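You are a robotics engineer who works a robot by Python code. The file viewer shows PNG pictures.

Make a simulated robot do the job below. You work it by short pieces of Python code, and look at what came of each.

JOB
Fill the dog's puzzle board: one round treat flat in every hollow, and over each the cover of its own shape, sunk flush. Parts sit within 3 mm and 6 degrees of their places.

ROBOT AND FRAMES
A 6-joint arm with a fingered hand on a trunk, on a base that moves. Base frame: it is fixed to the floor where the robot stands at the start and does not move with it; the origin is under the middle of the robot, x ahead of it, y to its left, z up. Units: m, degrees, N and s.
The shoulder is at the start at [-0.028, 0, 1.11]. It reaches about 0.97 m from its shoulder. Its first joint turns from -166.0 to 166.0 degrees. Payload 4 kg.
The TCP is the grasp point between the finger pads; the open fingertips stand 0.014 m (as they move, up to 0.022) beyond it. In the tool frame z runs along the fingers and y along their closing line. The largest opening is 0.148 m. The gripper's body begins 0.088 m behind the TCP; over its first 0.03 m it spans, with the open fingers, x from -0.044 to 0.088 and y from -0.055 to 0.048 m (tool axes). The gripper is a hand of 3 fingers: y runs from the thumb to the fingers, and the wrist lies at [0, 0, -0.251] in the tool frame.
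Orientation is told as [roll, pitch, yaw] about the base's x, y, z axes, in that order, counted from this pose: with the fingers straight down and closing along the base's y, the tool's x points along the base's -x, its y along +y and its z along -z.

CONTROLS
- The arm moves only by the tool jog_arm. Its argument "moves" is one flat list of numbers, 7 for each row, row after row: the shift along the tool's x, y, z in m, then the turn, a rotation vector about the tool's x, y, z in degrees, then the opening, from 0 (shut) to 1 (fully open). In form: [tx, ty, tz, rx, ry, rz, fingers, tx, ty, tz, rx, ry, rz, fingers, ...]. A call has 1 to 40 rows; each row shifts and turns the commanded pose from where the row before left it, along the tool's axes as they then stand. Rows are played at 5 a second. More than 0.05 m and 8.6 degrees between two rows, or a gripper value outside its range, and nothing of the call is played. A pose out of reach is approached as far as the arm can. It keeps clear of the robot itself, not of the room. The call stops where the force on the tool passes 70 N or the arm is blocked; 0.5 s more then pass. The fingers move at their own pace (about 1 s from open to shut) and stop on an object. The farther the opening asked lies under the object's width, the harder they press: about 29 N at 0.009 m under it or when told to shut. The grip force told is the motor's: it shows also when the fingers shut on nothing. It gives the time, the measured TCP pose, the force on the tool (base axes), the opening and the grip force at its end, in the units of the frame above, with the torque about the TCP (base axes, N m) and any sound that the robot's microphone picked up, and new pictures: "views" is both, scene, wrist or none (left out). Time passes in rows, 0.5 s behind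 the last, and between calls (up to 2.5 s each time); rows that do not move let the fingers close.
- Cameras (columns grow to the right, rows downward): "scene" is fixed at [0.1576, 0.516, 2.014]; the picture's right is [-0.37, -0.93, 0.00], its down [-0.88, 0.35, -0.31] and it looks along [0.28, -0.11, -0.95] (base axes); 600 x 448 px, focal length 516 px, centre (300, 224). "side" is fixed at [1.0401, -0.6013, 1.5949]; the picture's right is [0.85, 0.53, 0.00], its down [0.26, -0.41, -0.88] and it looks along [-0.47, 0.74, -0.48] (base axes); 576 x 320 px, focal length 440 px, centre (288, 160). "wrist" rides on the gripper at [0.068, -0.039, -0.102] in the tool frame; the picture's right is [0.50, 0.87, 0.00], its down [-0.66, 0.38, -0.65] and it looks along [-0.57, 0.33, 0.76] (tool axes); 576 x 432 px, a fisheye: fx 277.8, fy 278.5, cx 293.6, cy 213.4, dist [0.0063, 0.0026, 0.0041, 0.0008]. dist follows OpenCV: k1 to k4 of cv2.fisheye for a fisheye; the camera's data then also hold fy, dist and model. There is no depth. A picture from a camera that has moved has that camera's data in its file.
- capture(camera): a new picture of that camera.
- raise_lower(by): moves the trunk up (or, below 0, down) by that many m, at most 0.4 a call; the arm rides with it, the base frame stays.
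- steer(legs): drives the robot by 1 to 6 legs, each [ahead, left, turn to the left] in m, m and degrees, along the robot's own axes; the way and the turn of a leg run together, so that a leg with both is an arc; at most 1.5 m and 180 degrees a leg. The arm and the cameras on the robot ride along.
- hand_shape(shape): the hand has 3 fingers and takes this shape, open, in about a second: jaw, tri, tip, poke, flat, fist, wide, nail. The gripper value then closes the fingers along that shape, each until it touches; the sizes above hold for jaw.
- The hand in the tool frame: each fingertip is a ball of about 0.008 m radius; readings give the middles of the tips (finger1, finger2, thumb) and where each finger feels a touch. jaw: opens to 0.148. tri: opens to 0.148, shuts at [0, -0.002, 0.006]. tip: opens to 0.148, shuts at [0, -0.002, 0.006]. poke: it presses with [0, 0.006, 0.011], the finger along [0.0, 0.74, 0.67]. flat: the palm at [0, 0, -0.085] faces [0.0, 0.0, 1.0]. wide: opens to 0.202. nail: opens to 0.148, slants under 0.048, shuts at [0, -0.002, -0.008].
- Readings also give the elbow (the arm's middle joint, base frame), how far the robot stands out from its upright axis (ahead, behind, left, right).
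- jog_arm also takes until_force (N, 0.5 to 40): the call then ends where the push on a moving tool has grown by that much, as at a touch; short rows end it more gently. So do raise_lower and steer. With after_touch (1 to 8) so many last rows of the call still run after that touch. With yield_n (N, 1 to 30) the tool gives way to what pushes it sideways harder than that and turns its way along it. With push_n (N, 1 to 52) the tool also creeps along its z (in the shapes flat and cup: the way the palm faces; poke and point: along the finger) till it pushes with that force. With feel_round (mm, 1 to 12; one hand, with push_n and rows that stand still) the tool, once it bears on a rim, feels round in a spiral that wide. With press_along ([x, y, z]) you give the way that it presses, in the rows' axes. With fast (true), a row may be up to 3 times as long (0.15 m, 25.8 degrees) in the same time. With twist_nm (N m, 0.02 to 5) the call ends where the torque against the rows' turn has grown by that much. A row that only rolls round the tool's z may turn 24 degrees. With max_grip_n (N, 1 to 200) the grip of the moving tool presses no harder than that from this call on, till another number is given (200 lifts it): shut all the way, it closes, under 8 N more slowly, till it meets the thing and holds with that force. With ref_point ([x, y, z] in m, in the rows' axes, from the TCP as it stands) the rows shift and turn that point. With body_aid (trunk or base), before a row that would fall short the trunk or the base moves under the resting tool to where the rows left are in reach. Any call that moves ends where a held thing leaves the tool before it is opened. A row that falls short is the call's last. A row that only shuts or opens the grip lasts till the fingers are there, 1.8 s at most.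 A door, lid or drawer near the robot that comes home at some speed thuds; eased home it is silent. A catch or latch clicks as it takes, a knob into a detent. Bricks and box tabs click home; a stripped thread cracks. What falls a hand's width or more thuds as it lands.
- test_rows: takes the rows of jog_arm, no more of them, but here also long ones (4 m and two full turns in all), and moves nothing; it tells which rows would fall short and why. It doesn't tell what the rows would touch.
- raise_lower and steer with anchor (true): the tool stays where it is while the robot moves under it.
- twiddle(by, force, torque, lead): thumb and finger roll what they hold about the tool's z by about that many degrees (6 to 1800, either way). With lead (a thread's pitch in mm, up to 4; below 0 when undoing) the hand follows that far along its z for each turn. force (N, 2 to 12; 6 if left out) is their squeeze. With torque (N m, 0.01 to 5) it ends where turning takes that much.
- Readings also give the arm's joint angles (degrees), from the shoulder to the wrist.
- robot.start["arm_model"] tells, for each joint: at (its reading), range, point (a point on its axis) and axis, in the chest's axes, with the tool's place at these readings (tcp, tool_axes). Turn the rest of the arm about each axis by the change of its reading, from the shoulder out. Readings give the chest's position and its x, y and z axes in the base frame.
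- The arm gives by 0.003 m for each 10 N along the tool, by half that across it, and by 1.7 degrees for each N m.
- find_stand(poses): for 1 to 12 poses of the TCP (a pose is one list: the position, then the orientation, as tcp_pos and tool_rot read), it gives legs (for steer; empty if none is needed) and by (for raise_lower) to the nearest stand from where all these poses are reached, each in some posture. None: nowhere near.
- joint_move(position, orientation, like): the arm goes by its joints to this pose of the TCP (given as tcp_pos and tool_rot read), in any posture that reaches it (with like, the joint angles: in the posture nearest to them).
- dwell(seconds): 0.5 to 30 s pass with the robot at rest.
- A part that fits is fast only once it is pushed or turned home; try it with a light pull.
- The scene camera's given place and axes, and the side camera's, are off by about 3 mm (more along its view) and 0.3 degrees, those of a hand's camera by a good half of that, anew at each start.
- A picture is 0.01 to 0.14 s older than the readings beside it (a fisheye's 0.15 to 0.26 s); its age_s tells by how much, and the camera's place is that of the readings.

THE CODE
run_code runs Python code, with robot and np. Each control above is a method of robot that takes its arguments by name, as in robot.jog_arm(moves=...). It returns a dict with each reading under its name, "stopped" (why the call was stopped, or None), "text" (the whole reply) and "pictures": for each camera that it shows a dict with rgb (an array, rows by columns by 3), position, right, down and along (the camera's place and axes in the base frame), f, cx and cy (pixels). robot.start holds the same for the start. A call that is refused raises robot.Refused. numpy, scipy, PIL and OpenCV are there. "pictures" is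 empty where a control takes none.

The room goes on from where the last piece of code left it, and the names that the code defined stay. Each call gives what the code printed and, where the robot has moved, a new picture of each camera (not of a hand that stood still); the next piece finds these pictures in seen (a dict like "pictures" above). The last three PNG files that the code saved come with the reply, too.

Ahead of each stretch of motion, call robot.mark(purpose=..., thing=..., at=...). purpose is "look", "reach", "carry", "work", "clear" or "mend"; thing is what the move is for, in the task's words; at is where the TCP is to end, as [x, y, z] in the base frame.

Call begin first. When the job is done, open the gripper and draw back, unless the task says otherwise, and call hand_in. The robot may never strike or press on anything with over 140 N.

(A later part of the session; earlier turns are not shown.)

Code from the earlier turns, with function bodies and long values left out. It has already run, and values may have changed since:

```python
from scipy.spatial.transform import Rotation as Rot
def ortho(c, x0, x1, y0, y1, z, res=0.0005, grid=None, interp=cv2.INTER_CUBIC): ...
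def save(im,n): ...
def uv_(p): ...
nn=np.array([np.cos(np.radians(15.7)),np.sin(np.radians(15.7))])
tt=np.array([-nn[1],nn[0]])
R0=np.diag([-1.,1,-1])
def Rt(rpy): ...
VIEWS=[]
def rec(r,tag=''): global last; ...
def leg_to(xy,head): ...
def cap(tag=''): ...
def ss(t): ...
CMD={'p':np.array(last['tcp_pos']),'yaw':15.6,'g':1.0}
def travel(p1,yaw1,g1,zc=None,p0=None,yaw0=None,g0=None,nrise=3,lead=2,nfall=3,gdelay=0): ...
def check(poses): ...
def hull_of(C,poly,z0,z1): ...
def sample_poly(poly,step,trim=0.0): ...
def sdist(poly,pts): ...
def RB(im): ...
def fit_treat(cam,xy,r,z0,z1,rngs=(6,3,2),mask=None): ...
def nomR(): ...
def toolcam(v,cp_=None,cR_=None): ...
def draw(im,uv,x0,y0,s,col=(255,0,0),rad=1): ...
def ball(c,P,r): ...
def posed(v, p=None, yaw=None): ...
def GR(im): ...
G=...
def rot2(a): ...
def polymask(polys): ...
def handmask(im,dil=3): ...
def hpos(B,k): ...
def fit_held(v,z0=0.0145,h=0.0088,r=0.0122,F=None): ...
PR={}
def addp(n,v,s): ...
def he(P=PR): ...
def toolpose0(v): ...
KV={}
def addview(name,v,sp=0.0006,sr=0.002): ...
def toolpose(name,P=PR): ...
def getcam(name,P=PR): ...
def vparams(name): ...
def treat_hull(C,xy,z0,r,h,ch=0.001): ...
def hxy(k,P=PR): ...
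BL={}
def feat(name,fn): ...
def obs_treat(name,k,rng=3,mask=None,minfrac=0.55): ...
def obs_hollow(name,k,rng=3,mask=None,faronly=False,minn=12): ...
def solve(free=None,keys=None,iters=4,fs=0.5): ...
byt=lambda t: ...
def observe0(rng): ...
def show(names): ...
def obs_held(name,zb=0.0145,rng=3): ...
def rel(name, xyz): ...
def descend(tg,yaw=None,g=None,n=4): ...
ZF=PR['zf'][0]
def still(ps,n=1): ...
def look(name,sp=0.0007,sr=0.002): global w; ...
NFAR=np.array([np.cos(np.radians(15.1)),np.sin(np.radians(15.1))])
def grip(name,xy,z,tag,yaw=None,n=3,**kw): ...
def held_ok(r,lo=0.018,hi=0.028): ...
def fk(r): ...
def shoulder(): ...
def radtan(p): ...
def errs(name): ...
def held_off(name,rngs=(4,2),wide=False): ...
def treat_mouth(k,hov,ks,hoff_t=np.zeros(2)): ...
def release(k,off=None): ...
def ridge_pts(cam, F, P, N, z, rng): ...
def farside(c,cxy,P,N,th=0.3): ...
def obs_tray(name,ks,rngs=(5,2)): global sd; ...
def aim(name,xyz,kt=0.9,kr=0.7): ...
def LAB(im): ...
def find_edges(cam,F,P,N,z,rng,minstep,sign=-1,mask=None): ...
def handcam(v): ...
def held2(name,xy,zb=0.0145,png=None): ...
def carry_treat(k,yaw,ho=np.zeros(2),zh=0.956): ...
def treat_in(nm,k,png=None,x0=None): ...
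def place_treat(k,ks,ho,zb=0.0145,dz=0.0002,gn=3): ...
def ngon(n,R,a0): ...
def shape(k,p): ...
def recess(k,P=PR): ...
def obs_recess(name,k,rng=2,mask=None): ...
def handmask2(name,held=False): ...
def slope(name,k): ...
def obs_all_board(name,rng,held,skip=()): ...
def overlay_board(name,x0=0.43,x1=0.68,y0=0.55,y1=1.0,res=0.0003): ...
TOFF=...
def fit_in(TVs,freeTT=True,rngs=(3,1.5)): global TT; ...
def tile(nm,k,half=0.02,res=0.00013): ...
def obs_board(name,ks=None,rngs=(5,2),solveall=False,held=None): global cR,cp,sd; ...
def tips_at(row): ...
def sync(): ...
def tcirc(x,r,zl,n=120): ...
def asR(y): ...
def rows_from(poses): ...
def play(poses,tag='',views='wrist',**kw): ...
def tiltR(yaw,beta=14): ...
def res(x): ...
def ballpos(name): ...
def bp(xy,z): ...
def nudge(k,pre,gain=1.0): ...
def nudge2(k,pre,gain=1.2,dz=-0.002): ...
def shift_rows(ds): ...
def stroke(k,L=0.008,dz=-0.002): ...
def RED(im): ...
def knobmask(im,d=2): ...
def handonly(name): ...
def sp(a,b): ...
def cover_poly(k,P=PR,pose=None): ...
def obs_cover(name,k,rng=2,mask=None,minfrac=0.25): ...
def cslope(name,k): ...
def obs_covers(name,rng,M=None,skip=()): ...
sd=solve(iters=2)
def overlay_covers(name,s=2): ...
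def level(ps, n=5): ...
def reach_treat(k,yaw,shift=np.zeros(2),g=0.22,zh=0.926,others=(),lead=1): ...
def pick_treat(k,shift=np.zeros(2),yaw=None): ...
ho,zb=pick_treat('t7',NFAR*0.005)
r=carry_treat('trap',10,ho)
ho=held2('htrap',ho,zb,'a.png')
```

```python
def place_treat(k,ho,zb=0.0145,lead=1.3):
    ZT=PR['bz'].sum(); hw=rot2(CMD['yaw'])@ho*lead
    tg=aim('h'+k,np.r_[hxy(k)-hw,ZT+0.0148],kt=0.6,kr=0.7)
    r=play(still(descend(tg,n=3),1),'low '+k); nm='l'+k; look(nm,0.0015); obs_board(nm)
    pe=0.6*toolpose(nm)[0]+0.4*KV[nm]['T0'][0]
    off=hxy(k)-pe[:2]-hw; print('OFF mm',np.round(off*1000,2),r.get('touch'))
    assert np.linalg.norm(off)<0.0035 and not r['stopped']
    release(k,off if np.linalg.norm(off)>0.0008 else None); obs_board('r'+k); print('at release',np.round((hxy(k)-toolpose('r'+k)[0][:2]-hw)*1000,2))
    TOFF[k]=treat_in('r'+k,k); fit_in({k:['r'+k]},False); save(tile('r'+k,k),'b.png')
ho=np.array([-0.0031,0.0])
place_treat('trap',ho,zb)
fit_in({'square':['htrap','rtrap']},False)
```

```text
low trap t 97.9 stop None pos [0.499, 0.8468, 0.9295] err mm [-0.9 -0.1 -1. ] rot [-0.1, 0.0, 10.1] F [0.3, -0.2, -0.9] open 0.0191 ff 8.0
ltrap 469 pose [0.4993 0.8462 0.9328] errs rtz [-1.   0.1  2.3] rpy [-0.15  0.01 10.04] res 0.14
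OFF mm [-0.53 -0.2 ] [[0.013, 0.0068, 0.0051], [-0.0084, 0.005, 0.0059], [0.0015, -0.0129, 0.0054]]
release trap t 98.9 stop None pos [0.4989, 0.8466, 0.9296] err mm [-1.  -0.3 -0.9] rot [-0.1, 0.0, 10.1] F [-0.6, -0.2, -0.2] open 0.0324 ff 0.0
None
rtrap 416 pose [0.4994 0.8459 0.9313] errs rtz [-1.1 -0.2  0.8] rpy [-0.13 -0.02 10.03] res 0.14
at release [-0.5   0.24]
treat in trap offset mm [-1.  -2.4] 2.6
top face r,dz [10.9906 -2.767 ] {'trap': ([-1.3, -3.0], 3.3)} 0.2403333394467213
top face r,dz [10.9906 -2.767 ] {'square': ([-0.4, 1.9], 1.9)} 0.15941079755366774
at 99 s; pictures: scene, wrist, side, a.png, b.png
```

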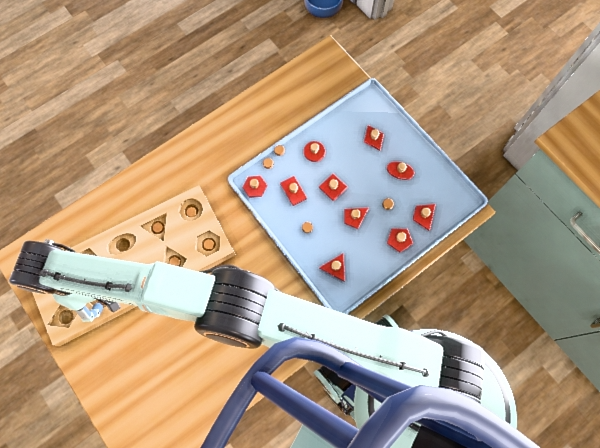

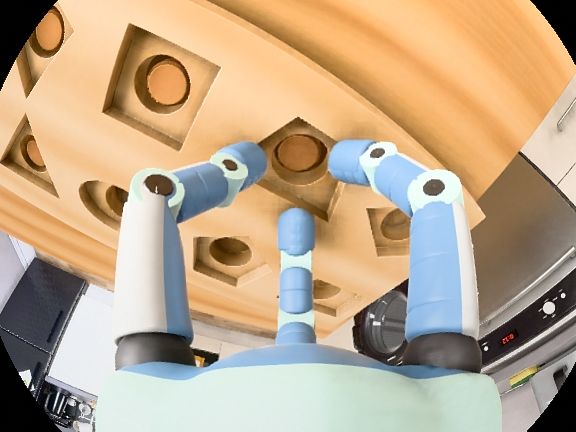

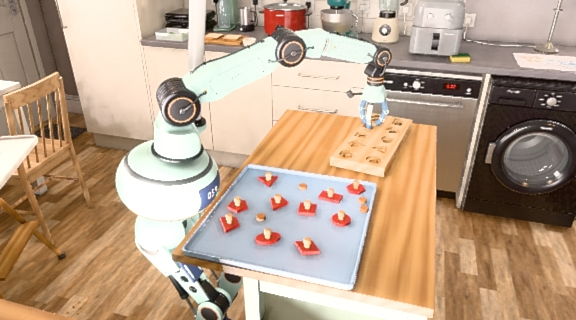

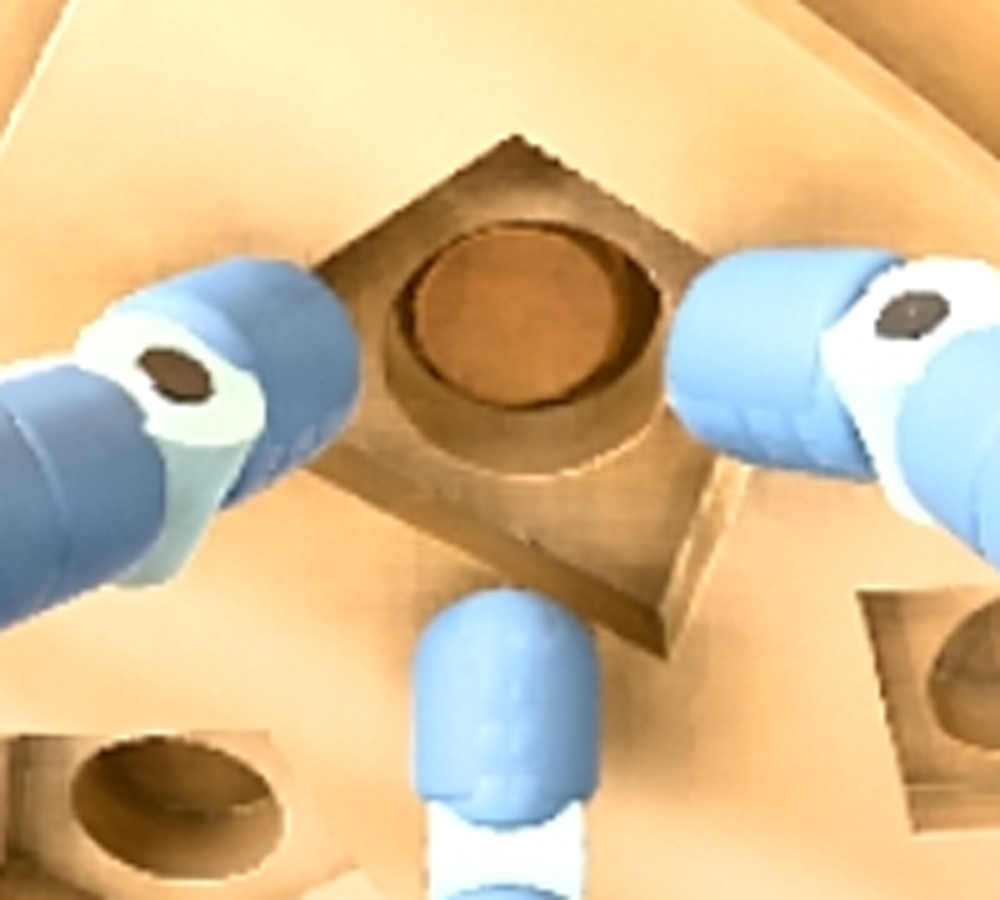

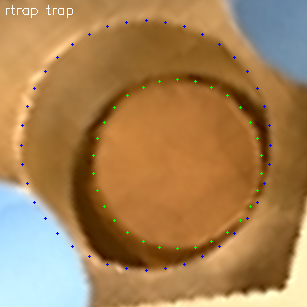

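```python
def pick_treat(k,shift=np.zeros(2),yaw=None):
    tg=aim('h_'+k,np.r_[PR[k]+shift,ZF+0.0140],kt=0.6,kr=0.7); yaw=CMD['yaw'] if yaw is None else yaw
    r=play(descend(tg,yaw,n=4),'down '+k,until_force=4); print(r.get('touch'))
    assert r['tcp_pos'][2]<0.9022
    tg=CMD['p'].copy(); 
    if r['stopped']: tg[2]=min(tg[2],0.9002)
    elif r['tcp_pos'][2]>0.9009 and not r.get('touch'): tg[2]-=r['tcp_pos'][2]-0.9004
    r=play([(tg,yaw,CMD['g'])]*int(abs(tg[2]-CMD['p'][2])>2e-4)+[(tg,yaw,0.0)],'grip '+k,max_grip_n=8)
    print(r.get('touch'),r['fingertips']); look('g_'+k,0.001); assert held_ok(r)
    zb=float(np.clip(toolpose('g_'+k)[0][2]-ZF,0.0140,0.016))
    return held2('g_'+k,rot2(-CMD['yaw'])@(-shift*0.6),zb,'c.png'),zb
_ot=obs_tray
def obs_tray(name,ks,rngs=(5,2)):
    global sd
    for rng in rngs:
        n={k:obs_treat(name,k,rng) for k in ks}; n.update({k:v for k,v in obs_covers(name,rng).items() if v}); sd=solve(free=['v_'+name],keys=[k for k in BL if k[0]==name])
    sd=solve(free=['v_'+name]+list(ks)+['c_'+k for k in n if k in G]+['cs_'+k for k in n if k in G],iters=2)
    p,R=toolpose(name); print(name,n,'pose',p,'errs rtz',np.round(errs(name)*1000,1),'rpy',Rot.from_matrix(R@R0).as_euler('xyz',degrees=True).round(2),'res',[round(float(np.median(np.abs(BL[k][1](PR)))),2) for k in BL if k[0]==name])
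reach_treat('t6',10)
ho,zb=pick_treat('t6'); print(zb)
```

```text
22 every row is in reach
hover t6 t 103.4 stop None pos [0.4612, 0.1808, 0.9261] err mm [-1.8  0.2  0.1] rot [-0.1, 0.0, 10.1] F [0.5, -0.6, 0.5] open 0.0312 ff 0.0
h_t6 {'t6': 43, 'pent': 41, 'kite': 24, 'rect': 57, 'square': 28, 'circle': 20, 'tri': 54, 'oval': 19, 'trap': 28} pose [0.4616 0.1809 0.9259] errs rtz [-1.4 -0.1 -0.1] rpy [-0.05 -0.01 10.11] res [0.37, 0.26, 0.23, 0.19, 0.21, 0.29, 0.05, 0.6, 0.18]
t6 [0.4631 0.1809]
down t6 t 105.4 stop stopped in row 4: the force on the tool changed by as much as was asked; the commanded pose now lies on the row's line, as far along as the tool got pos [0.4623, 0.1794, 0.8997] err mm [-1.7 -1.2 -0. ] rot [-0.1, 0.0, 10.1] F [0.0, -0.8, 0.8] open 0.0318 ff 0.1
commanded [0.463  0.1805 0.9001] [-0.0125  0.0011  9.9438]
None
grip t6 t 106.0 stop None pos [0.4619, 0.1802, 0.8999] err mm [-1.1 -0.3 -0.2] rot [-0.2, -0.1, 10.1] F [0.4, -0.7, 4.7] open 0.0185 ff 3.7
[[0.0134, 0.0087, 0.0107], [-0.0145, 0.009, 0.0115], [-0.0003, -0.0149, 0.0097]] [[0.0165, 0.0101, 0.0059], [-0.018, 0.0101, 0.0062], [-0.0002, -0.0175, 0.0073]]
Traceback (most recent call last):
  File "code52", line 21, in <module>
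    ho,zb=pick_treat('t6'); print(zb)
          ~~~~~~~~~~^^^^^^
  File "code52", line 10, in pick_treat
    print(r.get('touch'),r['fingertips']); look('g_'+k,0.001); assert held_ok(r)
                                                                      ~~~~~~~^^^
AssertionError
at 106 s; pictures: scene, wrist, side, b.png
```

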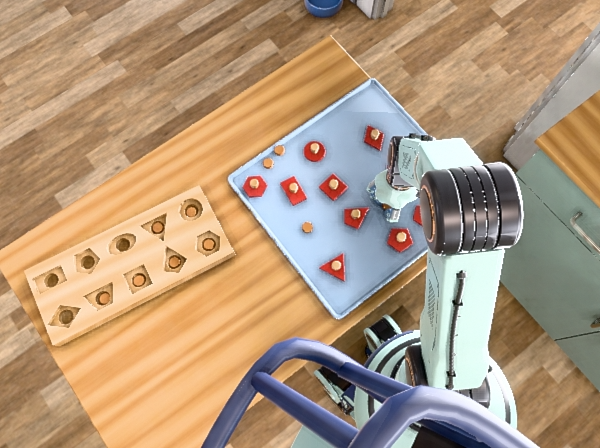

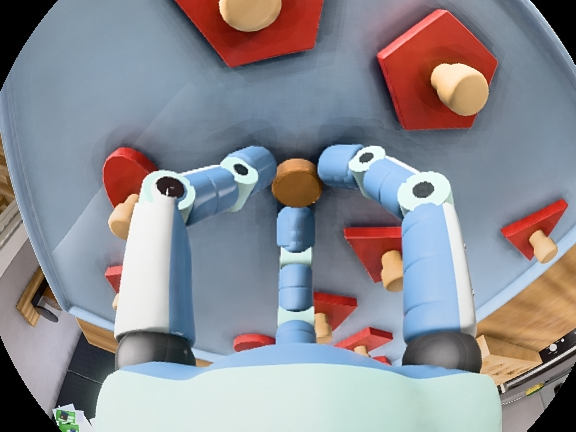

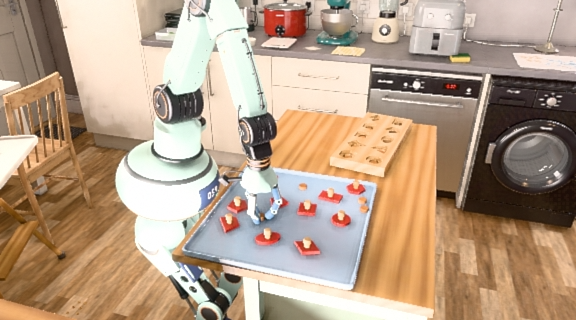

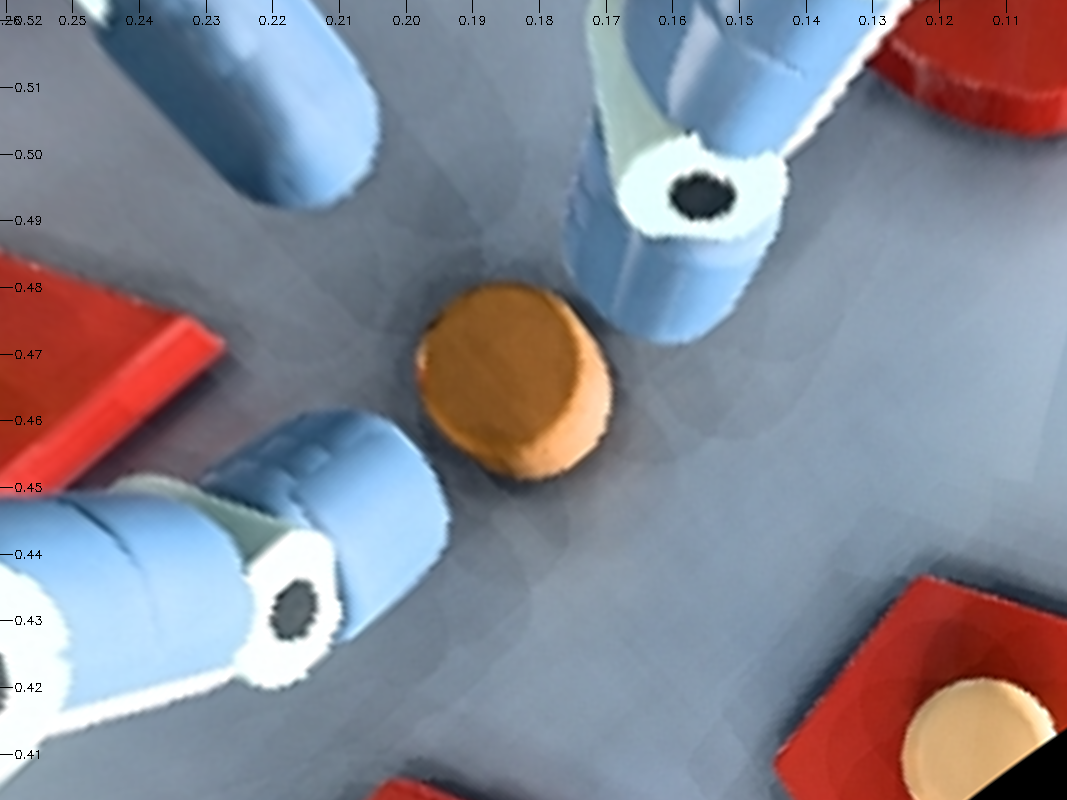

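```python
def held_ok(r,lo=0.016,hi=0.028): return r['stopped'] is None and lo<r['opening']<hi and r['finger_force']>3
ho=held2('g_t6',[0,0],0.014); zb=0.0142
DB=0.212*tt+0.012*nn
robot.mark(purpose='carry',thing='treat to the oval hollow',at=[*hxy('oval'),0.930])
p0=CMD['p']; pre=[(p0+[0,0,0.001],CMD['yaw'],0.0)]
ps=pre+travel(np.r_[hxy('oval')-DB,0.964],30,0.0,zc=0.964,p0=pre[0][0]); print(len(ps),check(ps))
r=play(ps,'swing'); print(r.get('touch'),r['fingertips']); assert held_ok(r)
x,y,h=last['robot x, y, heading']; leg=leg_to(np.array([x,y])+DB,h); print(leg)
r=rec(robot.steer(legs=[leg]),'standB'); print(r['text'])
p,R,e_=sync(); CMD.update(p=p,R=R,yaw=float(e_[2]))
w=cap('hoval'); VIEWS[-1]['cmd']=(p.copy(),CMD['yaw']); look('hoval',0.002); obs_board('hoval',rngs=(8,4,2)); ho=held2('hoval',ho,zb,'a.png')
```

```text
held g_t6 [-0.08  0.48] 60 0.25
15 every row is in reach
swing t 109.5 stop None pos [0.6373, 0.5632, 0.9658] err mm [-2.2 -1.5  1.8] rot [0.0, 0.3, 30.2] F [0.2, 1.0, 0.4] open 0.0216 ff 8.0
[[0.0101, 0.0073, 0.0049], [-0.0107, 0.0073, 0.0052], [-0.001, -0.0111, 0.0051]] [[0.0147, 0.0095, 0.005], [-0.0157, 0.0094, 0.0059], [0.0, -0.018, 0.0044]]
[0.011259908791866051, 0.21204059624043425, 0.0]
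t: 112.2
tcp_pos: [0.5909, 0.772, 0.9668]
tool_rot: [0.1, 0.2, 30.3]
wrist_force: [-0.5, -0.2, -1.0]
wrist_torque: [0.0, 0.03, -0.01]
opening: 0.0215
finger_force: 8.4
shape: jaw
fingertips: [[0.0147, 0.0095, 0.005], [-0.0157, 0.0094, 0.0059], [0.0, -0.018, 0.0044]]
touch: [[0.0108, 0.0071, 0.0055], [-0.0107, 0.0064, 0.0051], [-0.0003, -0.0123, 0.0049]]
joint angles: [-11.5, 37.1, 0.0, 72.6, -1.8, 62.3, -92.4]
elbow: [0.3063, 0.6199, 1.3466]
trunk travel left (down, up): [-0.261, 0.056]
robot x, y, heading: [0.067, 0.4998, 15.7]
stands out: [0.627, 0.287, 0.37, 0.26]
chest position: [0.0119, 0.4859, 1.1142]
chest axes: [[0.9518, 0.2696, -0.1461], [-0.2726, 0.9621, -0.0002], [0.1405, 0.04, 0.9893]]
commanded [0.5905 0.7718 0.9666] [ 0.0876  0.1953 30.3939]
hoval 511 pose [0.5908 0.771  0.9671] errs rtz [-0.1 -0.8  0.5] rpy [ 0.09  0.15 30.39] res 0.15
held hoval [0.74 1.12] 61 0.25
at 112 s; pictures: scene, wrist, side, a.png
```

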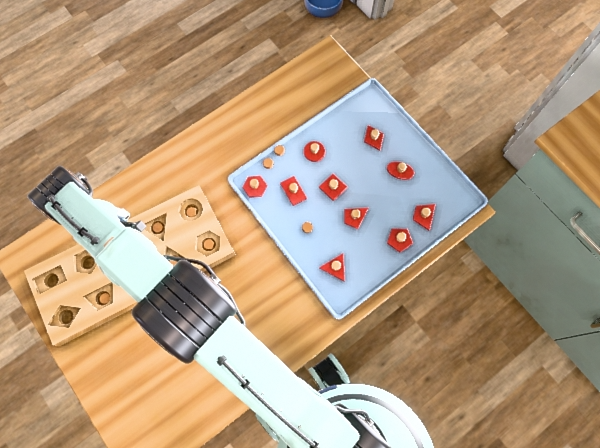

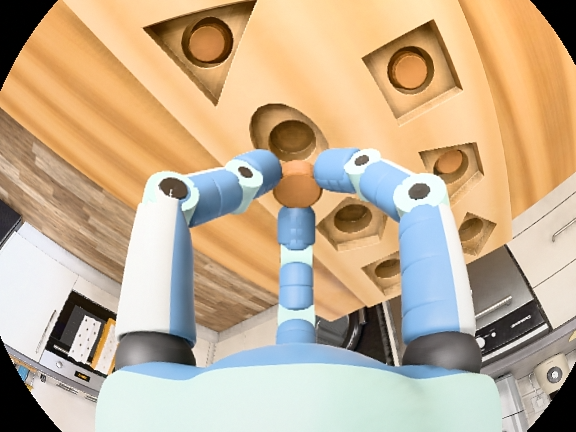

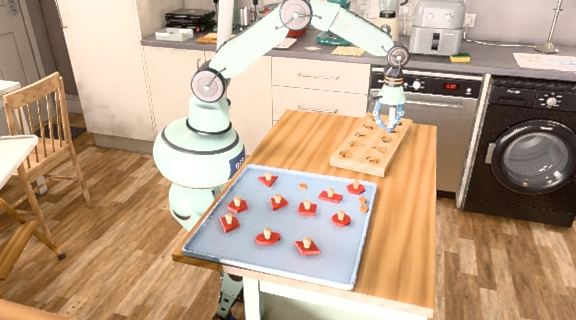

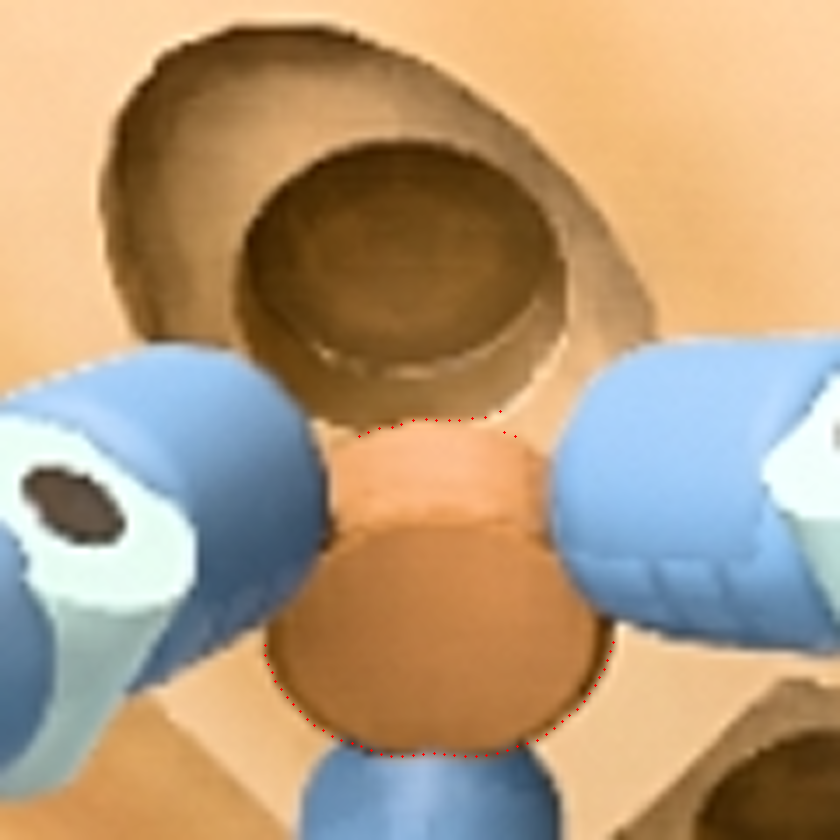

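```python
ho=np.array([0.0004,0.0011])
place_treat('oval',ho,zb,lead=1.8)
fit_in({'tri':['hoval','roval'],'square':['hoval','roval'],'trap':['hoval','roval']},False)
```

```text
low oval t 113.2 stop None pos [0.5938, 0.7691, 0.931] err mm [-0.2 -1.3  0.5] rot [0.1, 0.2, 30.3] F [1.1, -0.1, -0.6] open 0.0215 ff 7.7
loval 494 pose [0.5934 0.7687 0.9326] errs rtz [-1.2 -1.3  2.1] rpy [ 0.13  0.24 30.4 ] res 0.13
OFF mm [0.54 0.98] [[0.0104, 0.0069, 0.0052], [-0.0109, 0.0073, 0.0051], [-0.0009, -0.0127, 0.0049]]
release oval t 114.7 stop None pos [0.5936, 0.7698, 0.9317] err mm [-0.9 -1.6  1.2] rot [0.1, 0.2, 30.3] F [0.1, 0.0, -0.2] open 0.032 ff 0.0
None
roval 475 pose [0.5941 0.7704 0.9324] errs rtz [-0.8 -0.7  1.9] rpy [ 0.09  0.21 30.41] res 0.15
at release [ 0.03 -0.5 ]
treat in oval offset mm [ 1.6 -0.8] 1.8
top face r,dz [10.9906 -2.767 ] {'oval': ([1.7, -1.1], 2.0)} 0.21542975896102734
top face r,dz [10.9906 -2.767 ] {'tri': ([1.6, 0.4], 1.7), 'square': ([-0.5, 1.8], 1.9), 'trap': ([-1.3, -3.3], 3.6)} 0.15627778682072654
at 115 s; pictures: scene, wrist, side, a.png, b.png
```

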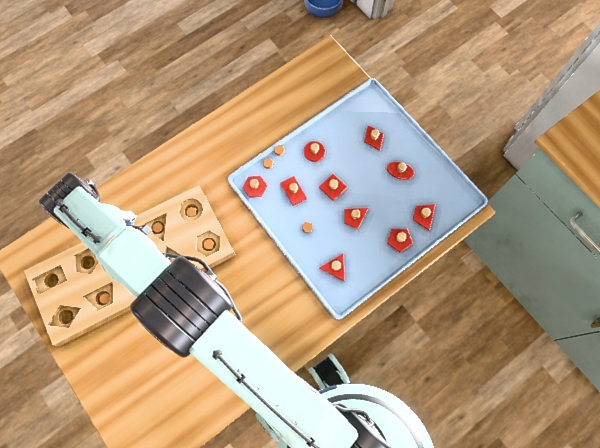

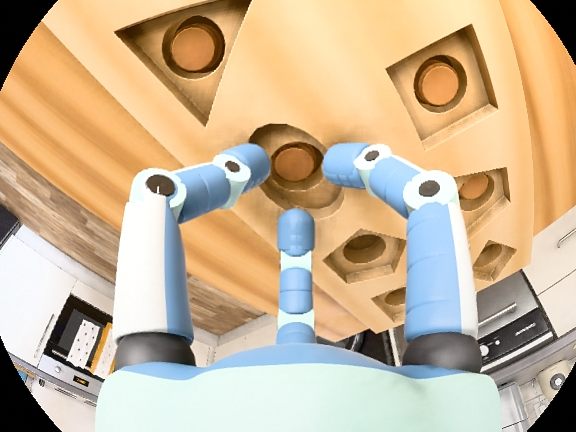

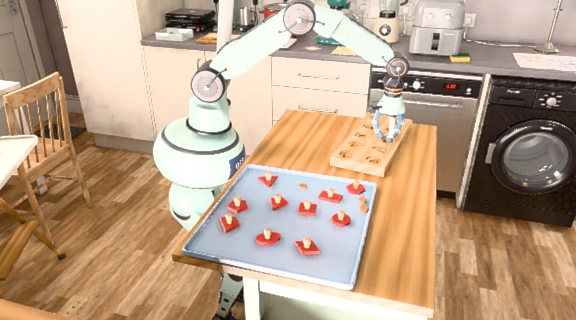

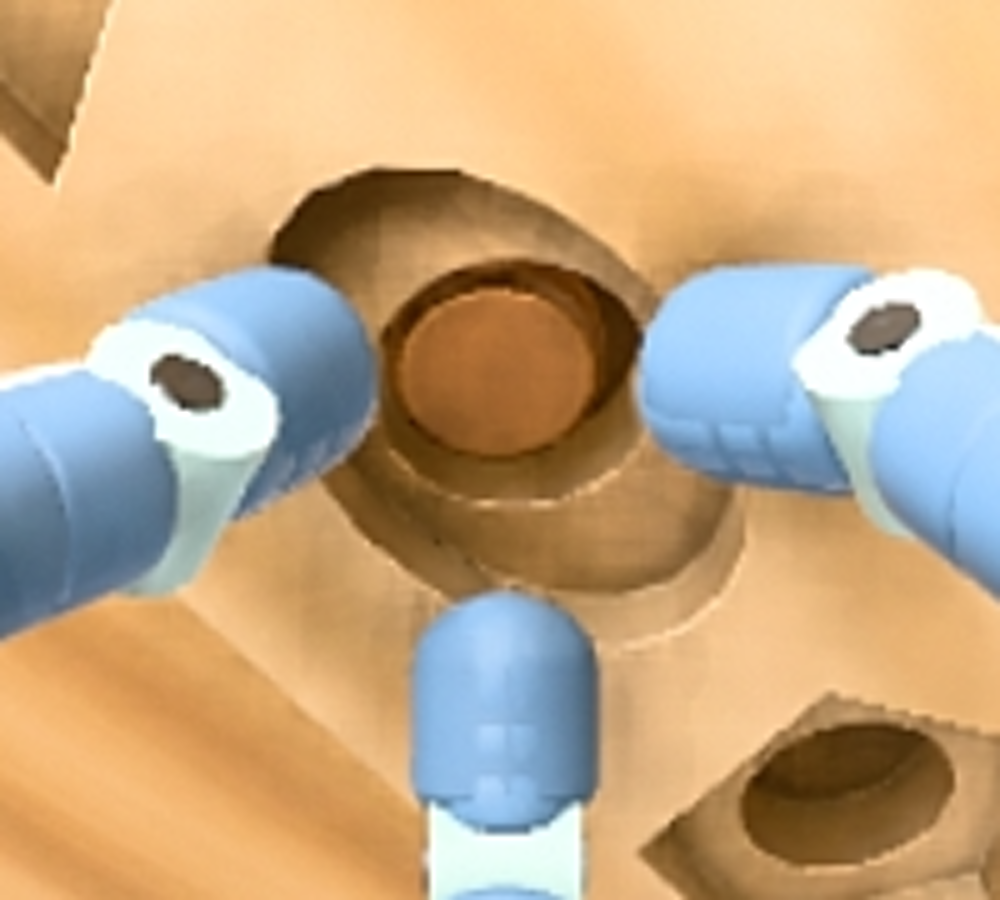

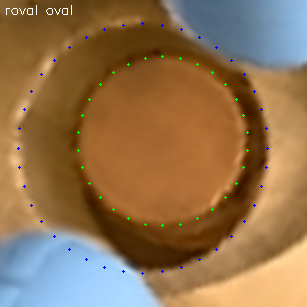

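```python
reach_treat('t9',45,-NFAR*0.010,g=0.255,others=['t10'])
```

```text
15 every row is in reach
hover t9 t 118.0 stop None pos [0.6747, 0.3617, 0.9243] err mm [-0.4  1.  -1.7] rot [-0.1, 0.0, 44.9] F [-1.4, 0.5, 0.6] open 0.0378 ff 0.1
h_t9 {'t9': 38, 't10': 45, 'rect': 44, 'hex': 20, 'square': 21, 'circle': 31} pose [0.6762 0.3611 0.925 ] errs rtz [ 1.   0.7 -1. ] rpy [-0.09 -0.02 44.93] res [0.17, 0.15, 0.3, 0.14, 0.36, 0.38]
t9 [0.6848 0.3632]
at 118 s; pictures: scene, wrist, side, b.png
```

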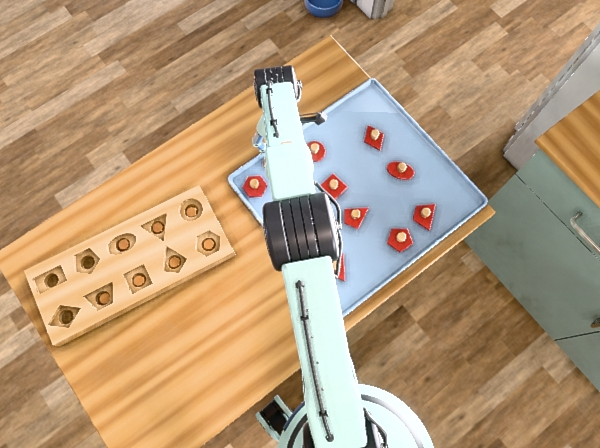

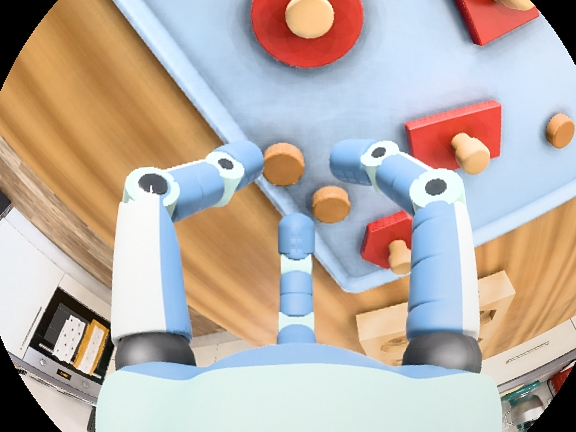

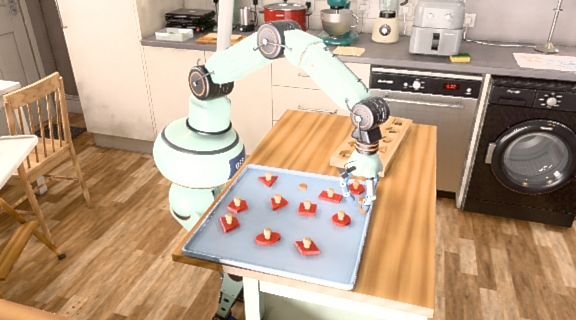

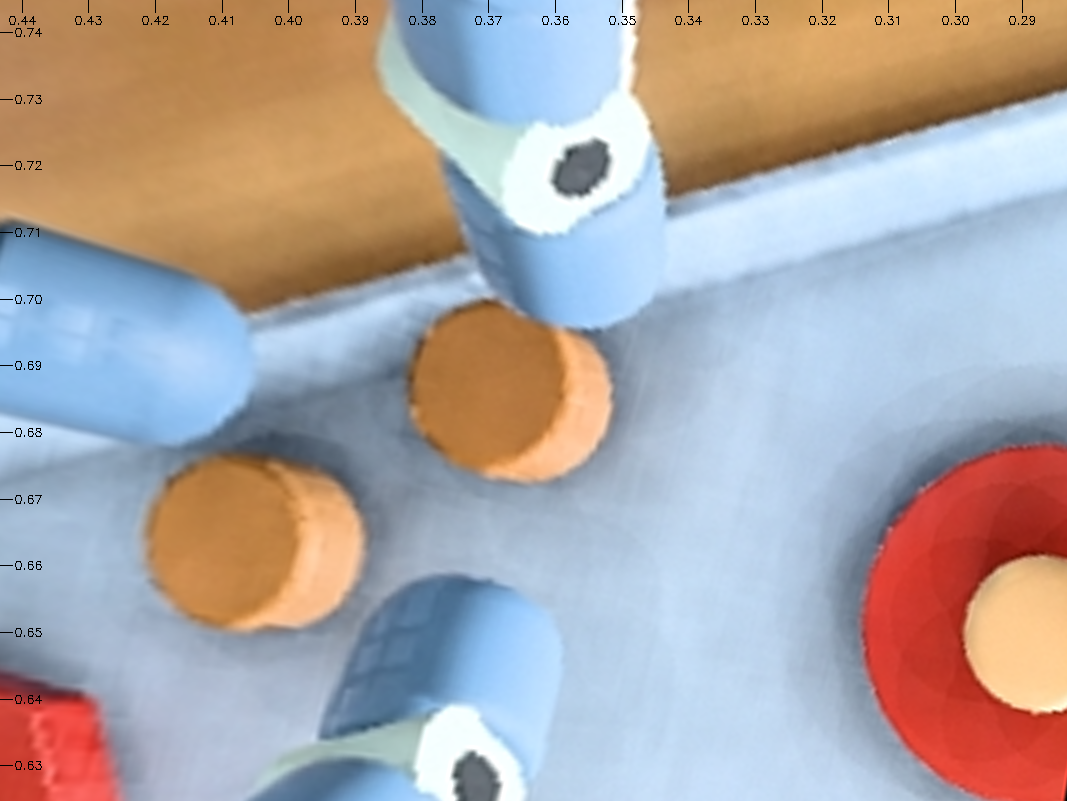

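```python
tg=aim('h_t9',np.r_[PR['t9']-NFAR*0.0095,ZF+0.0152],kt=0.6,kr=0.5)
r=play(descend(tg,n=4),'down t9',until_force=3); print(r.get('touch'),r['fingertips'])
assert r['tcp_pos'][2]<0.9028
TN=np.array([-NFAR[1],NFAR[0]]); dv=np.r_[-NFAR*0.014-TN*0.006,0]; p0=CMD['p'].copy(); y=CMD['yaw']
robot.mark(purpose='work',thing='treat, draw it off the tray rim',at=(p0+dv).tolist())
ps=[(p0,y,0.175),(p0,y,0.175)]+[(p0+dv*f,y,0.175) for f in (0.25,0.65,1,1)]
r=play(ps,'draw t9'); print(r.get('touch'),r['fingertips']); look('d9',0.001)
for k in [k for k in BL if k[1]=='t9']: BL.pop(k)
hd=held2('d9',rot2(-y)@(NFAR*0.008),0.015,'c.png')
```

```text
down t9 t 119.6 stop None pos [0.6757, 0.3598, 0.9021] err mm [ 0.6 -0.7  1.2] rot [-0.1, 0.0, 44.9] F [0.4, 0.2, 0.4] open 0.0378 ff 0.0
None [[0.0235, 0.0133, 0.0059], [-0.0234, 0.0138, 0.0066], [-0.0001, -0.0272, 0.0064]]
draw t9 t 121.7 stop None pos [0.663, 0.3506, 0.9014] err mm [-0.1 -0.4  0.5] rot [-0.1, 0.0, 44.9] F [0.0, -0.4, -0.2] open 0.0283 ff 8.6
[None, [-0.0126, 0.0067, 0.005], [-0.0022, -0.0145, 0.005]] [[0.0121, 0.0072, 0.003], [-0.0173, 0.0112, 0.0046], [-0.0003, -0.0205, 0.005]]
held d9 [ 7.77 -4.14] 57 0.29
at 122 s; pictures: scene, wrist, side, c.png
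```

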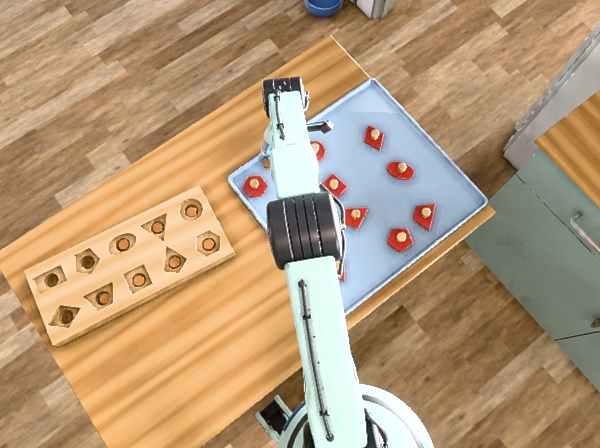

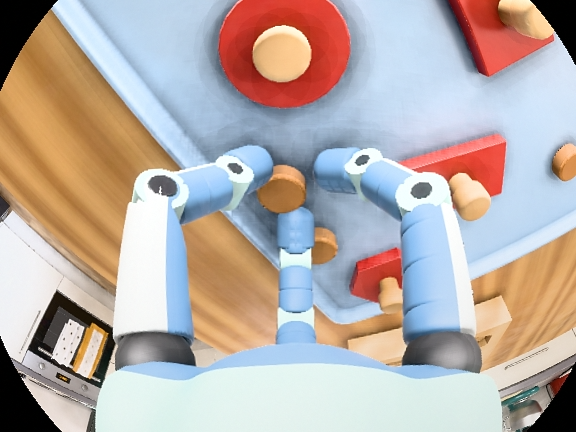

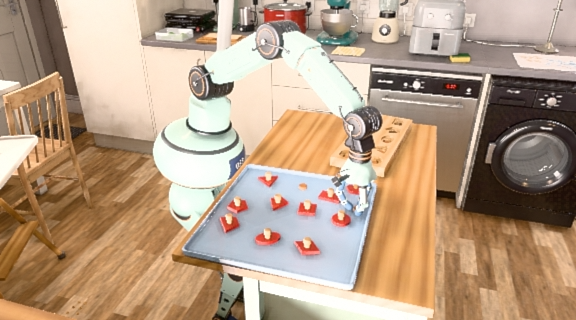

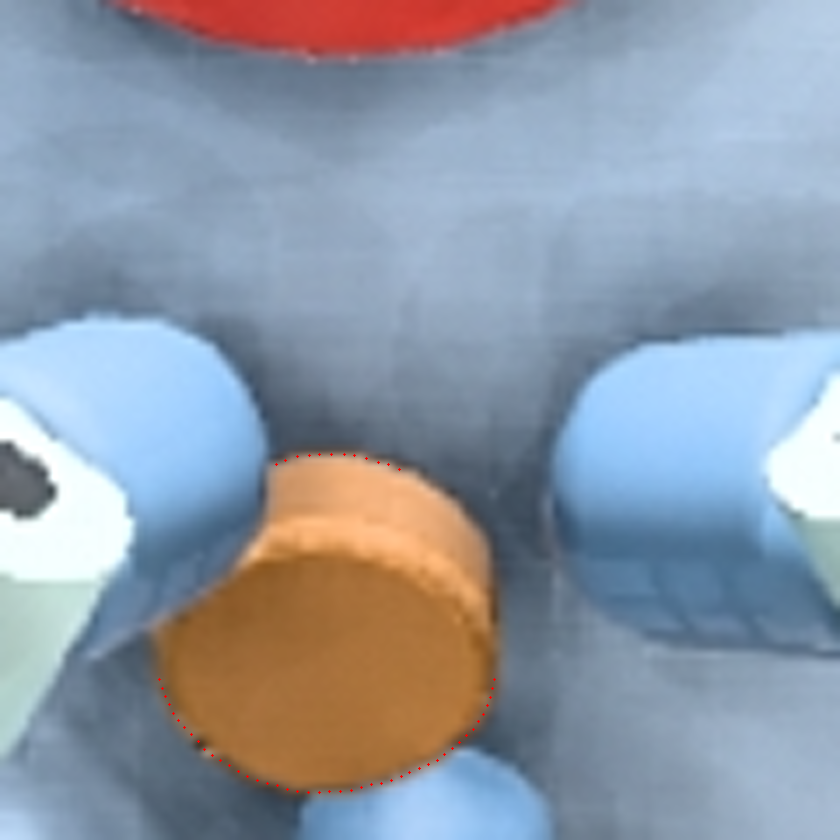

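```python
p0=CMD['p'].copy(); y=CMD['yaw']; tg=p0+np.r_[rot2(y)@hd*1.1,-0.0008]
robot.mark(purpose='reach',thing='treat',at=tg.tolist())
r=play([(p0,y,0.245),((p0+tg)/2,y,0.245),(tg,y,0.245),(tg,y,0.245),(tg,y,0.0)],'grip t9'); print(r.get('touch'),r['fingertips']); look('g_t9',0.001); assert held_ok(r)
zb=float(np.clip(toolpose('g_t9')[0][2]-ZF,0.0140,0.016)); ho=held2('g_t9',[0,0],zb,'c.png'); print(zb)
```

```text
grip t9 t 124.0 stop None pos [0.6733, 0.3537, 0.9006] err mm [ 0.9 -0.1  0.5] rot [-0.2, 0.0, 44.9] F [0.0, -1.2, 3.2] open 0.0202 ff 2.1
[[0.0149, 0.009, 0.0101], [-0.012, 0.0083, 0.0074], [0.0001, -0.0172, 0.0123]] [[0.0171, 0.0096, 0.0059], [-0.0172, 0.0097, 0.0058], [-0.0002, -0.0181, 0.006]]
Traceback (most recent call last):
  File "code57", line 4, in <module>
    r=play([(p0,y,0.245),((p0+tg)/2,y,0.245),(tg,y,0.245),(tg,y,0.245),(tg,y,0.0)],'grip t9'); print(r.get('touch'),r['fingertips']); look('g_t9',0.001); assert held_ok(r)
                                                                                                                                                                 ~~~~~~~^^^
AssertionError
at 124 s; pictures: scene, wrist, side
```

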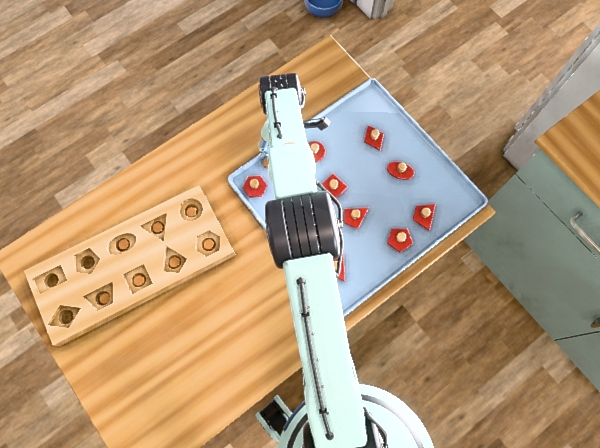

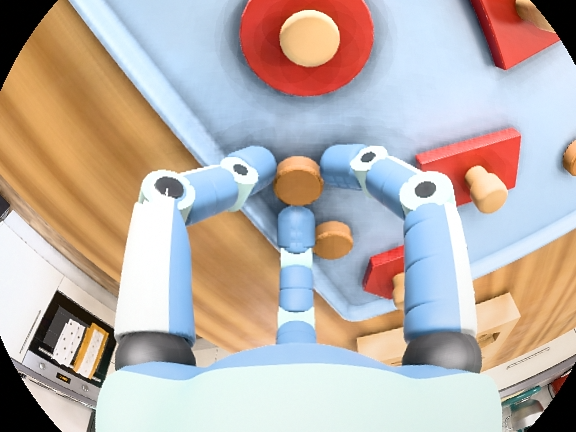

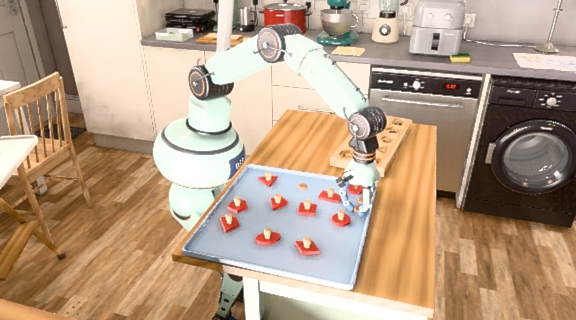

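```python
def held_ok(r,lo=0.016,hi=0.028): return r['stopped'] is None and lo<r['opening']<hi and r.get('touch') is not None and all(t is not None for t in r['touch'])
def carry_treat(k,yaw,ho=np.zeros(2),zh=0.954,lead=1.8):
    xy=hxy(k)-rot2(yaw)@ho*lead; robot.mark(purpose='carry',thing='treat to the %s hollow'%k,at=[*xy,0.930])
    pre=[(CMD['p']+[0,0,0.0005],CMD['yaw'],0.0)]*(2 if last['finger_force']<3 else 1 if last['finger_force']<6 else 0)
    ps=still(pre+travel(np.r_[xy,zh],yaw,0.0,zc=0.958,p0=pre[0][0] if pre else None),2); ck=check(ps); print(len(ps),ck); assert ck.startswith('every')
    r=play(ps,'hover '+k); print(r.get('touch')); look('h'+k,0.001); assert held_ok(r); obs_board('h'+k); return r
zb=0.0142; ho=held2('g_t9',[0,0],zb,'c.png')
r=carry_treat('rect',45,ho); ho=held2('hrect',ho,zb,'a.png')
```

```text
held g_t9 [-1.27  0.36] 60 0.32
23 every row is in reach
hover rect t 128.8 stop None pos [0.5745, 0.9395, 0.9532] err mm [-2.7 -0.6 -0.8] rot [-0.2, 0.0, 44.9] F [1.6, -0.4, -0.7] open 0.0218 ff 8.1
[[0.0104, 0.0054, 0.0051], [-0.0108, 0.0069, 0.0045], [-0.0008, -0.0109, 0.0055]]
hrect 265 pose [0.5761 0.94   0.9529] errs rtz [-0.9  0.7 -1.1] rpy [-0.23  0.03 44.9 ] res 0.18
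held hrect [0.3  1.35] 61 0.3
at 129 s; pictures: scene, wrist, side, c.png, a.png
```

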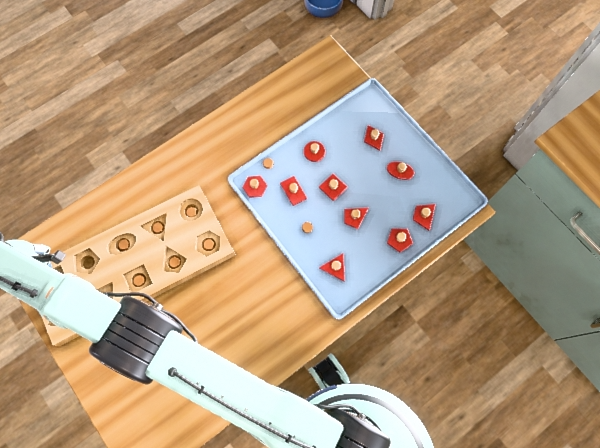

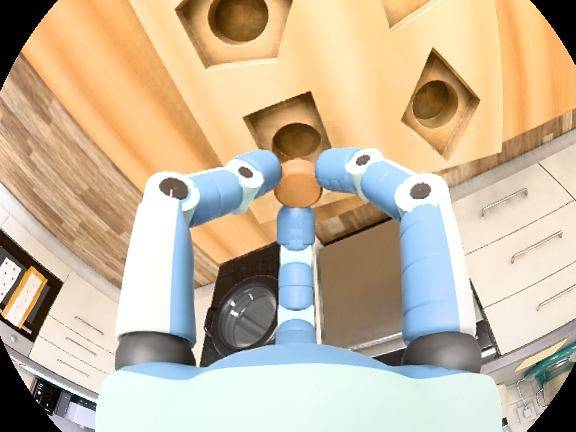

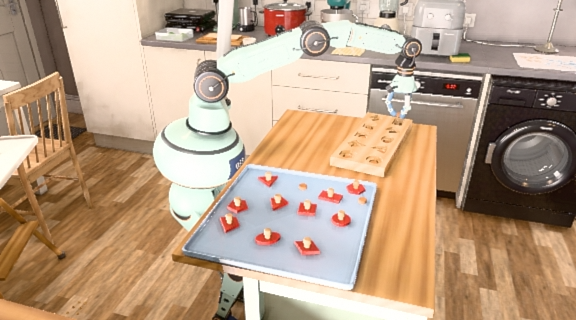

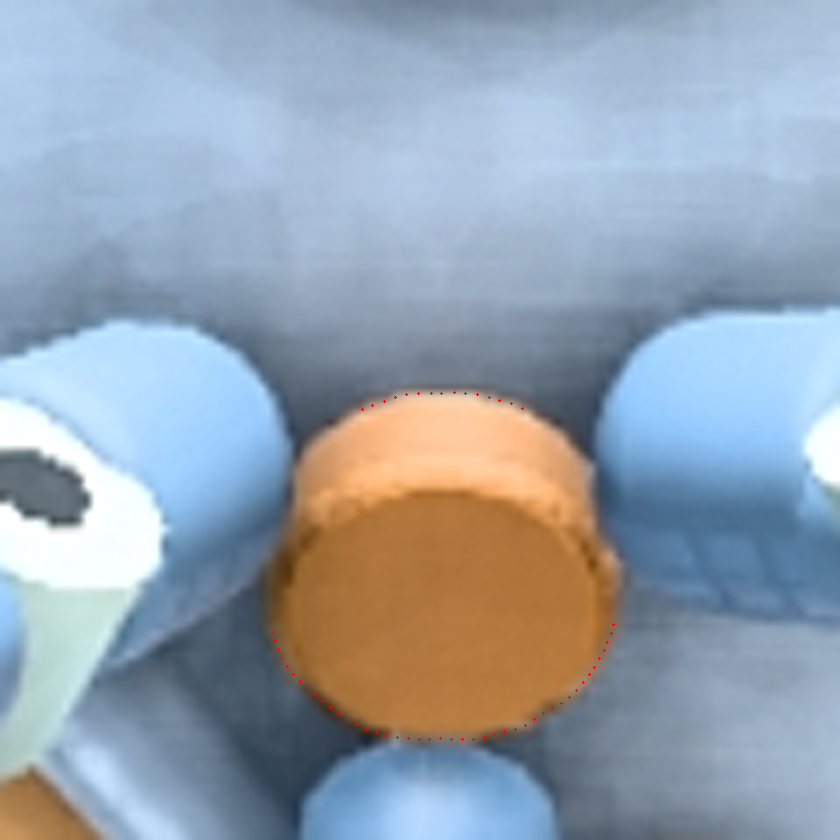

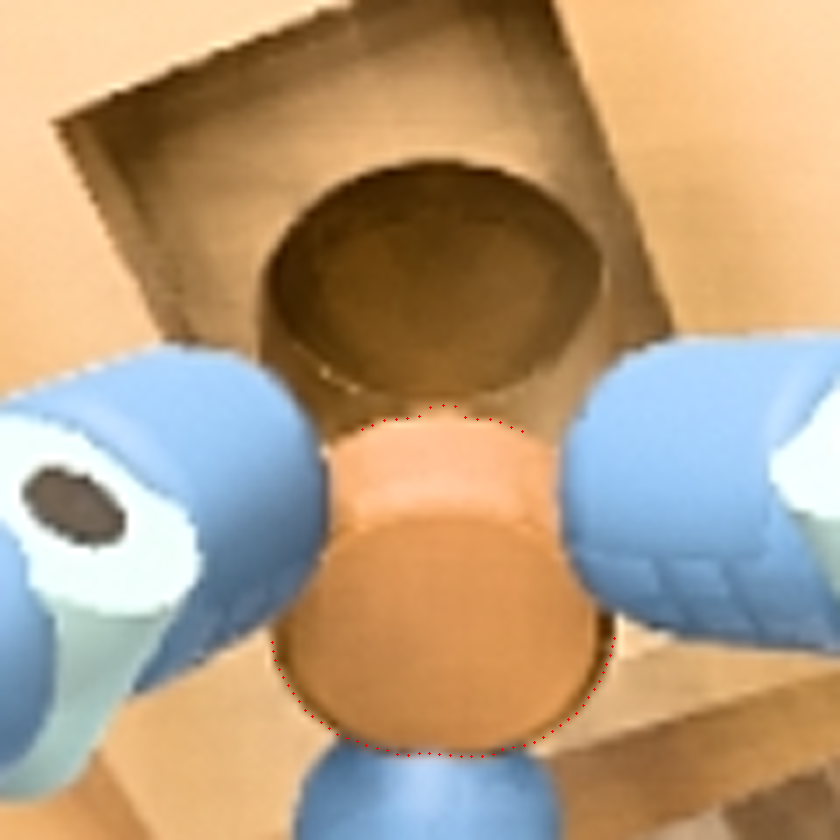

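```python
place_treat('rect',np.array([0.0001,0.0012]),zb,lead=1.2)
```

```text
low rect t 130.0 stop None pos [0.5775, 0.9388, 0.9287] err mm [ 0.7  0.9 -1.8] rot [-0.1, 0.0, 44.9] F [0.3, 0.4, -0.5] open 0.0218 ff 8.2
lrect 254 pose [0.5765 0.9388 0.9298] errs rtz [ 0.4  0.9 -0.7] rpy [-0.18  0.01 44.9 ] res 0.17
OFF mm [-0.65 -1.18] [[0.011, 0.0063, 0.005], [-0.0109, 0.0069, 0.0043], [0.0001, -0.012, 0.0052]]
release rect t 131.7 stop None pos [0.5769, 0.9374, 0.9291] err mm [ 0.8  0.7 -1.4] rot [-0.1, 0.0, 44.9] F [-0.3, 0.4, 1.1] open 0.0311 ff 0.0
None
rrect 249 pose [0.5763 0.9375 0.9292] errs rtz [ 0.6  0.5 -1.3] rpy [-0.15 -0.01 44.88] res 0.16
at release [-0.23  0.3 ]
treat in rect offset mm [0.6 0. ] 0.6
top face r,dz [10.9906 -2.767 ] {'rect': ([0.5, -0.2], 0.5)} 0.25855358594221617
at 132 s; pictures: scene, wrist, side, a.png, b.png
```

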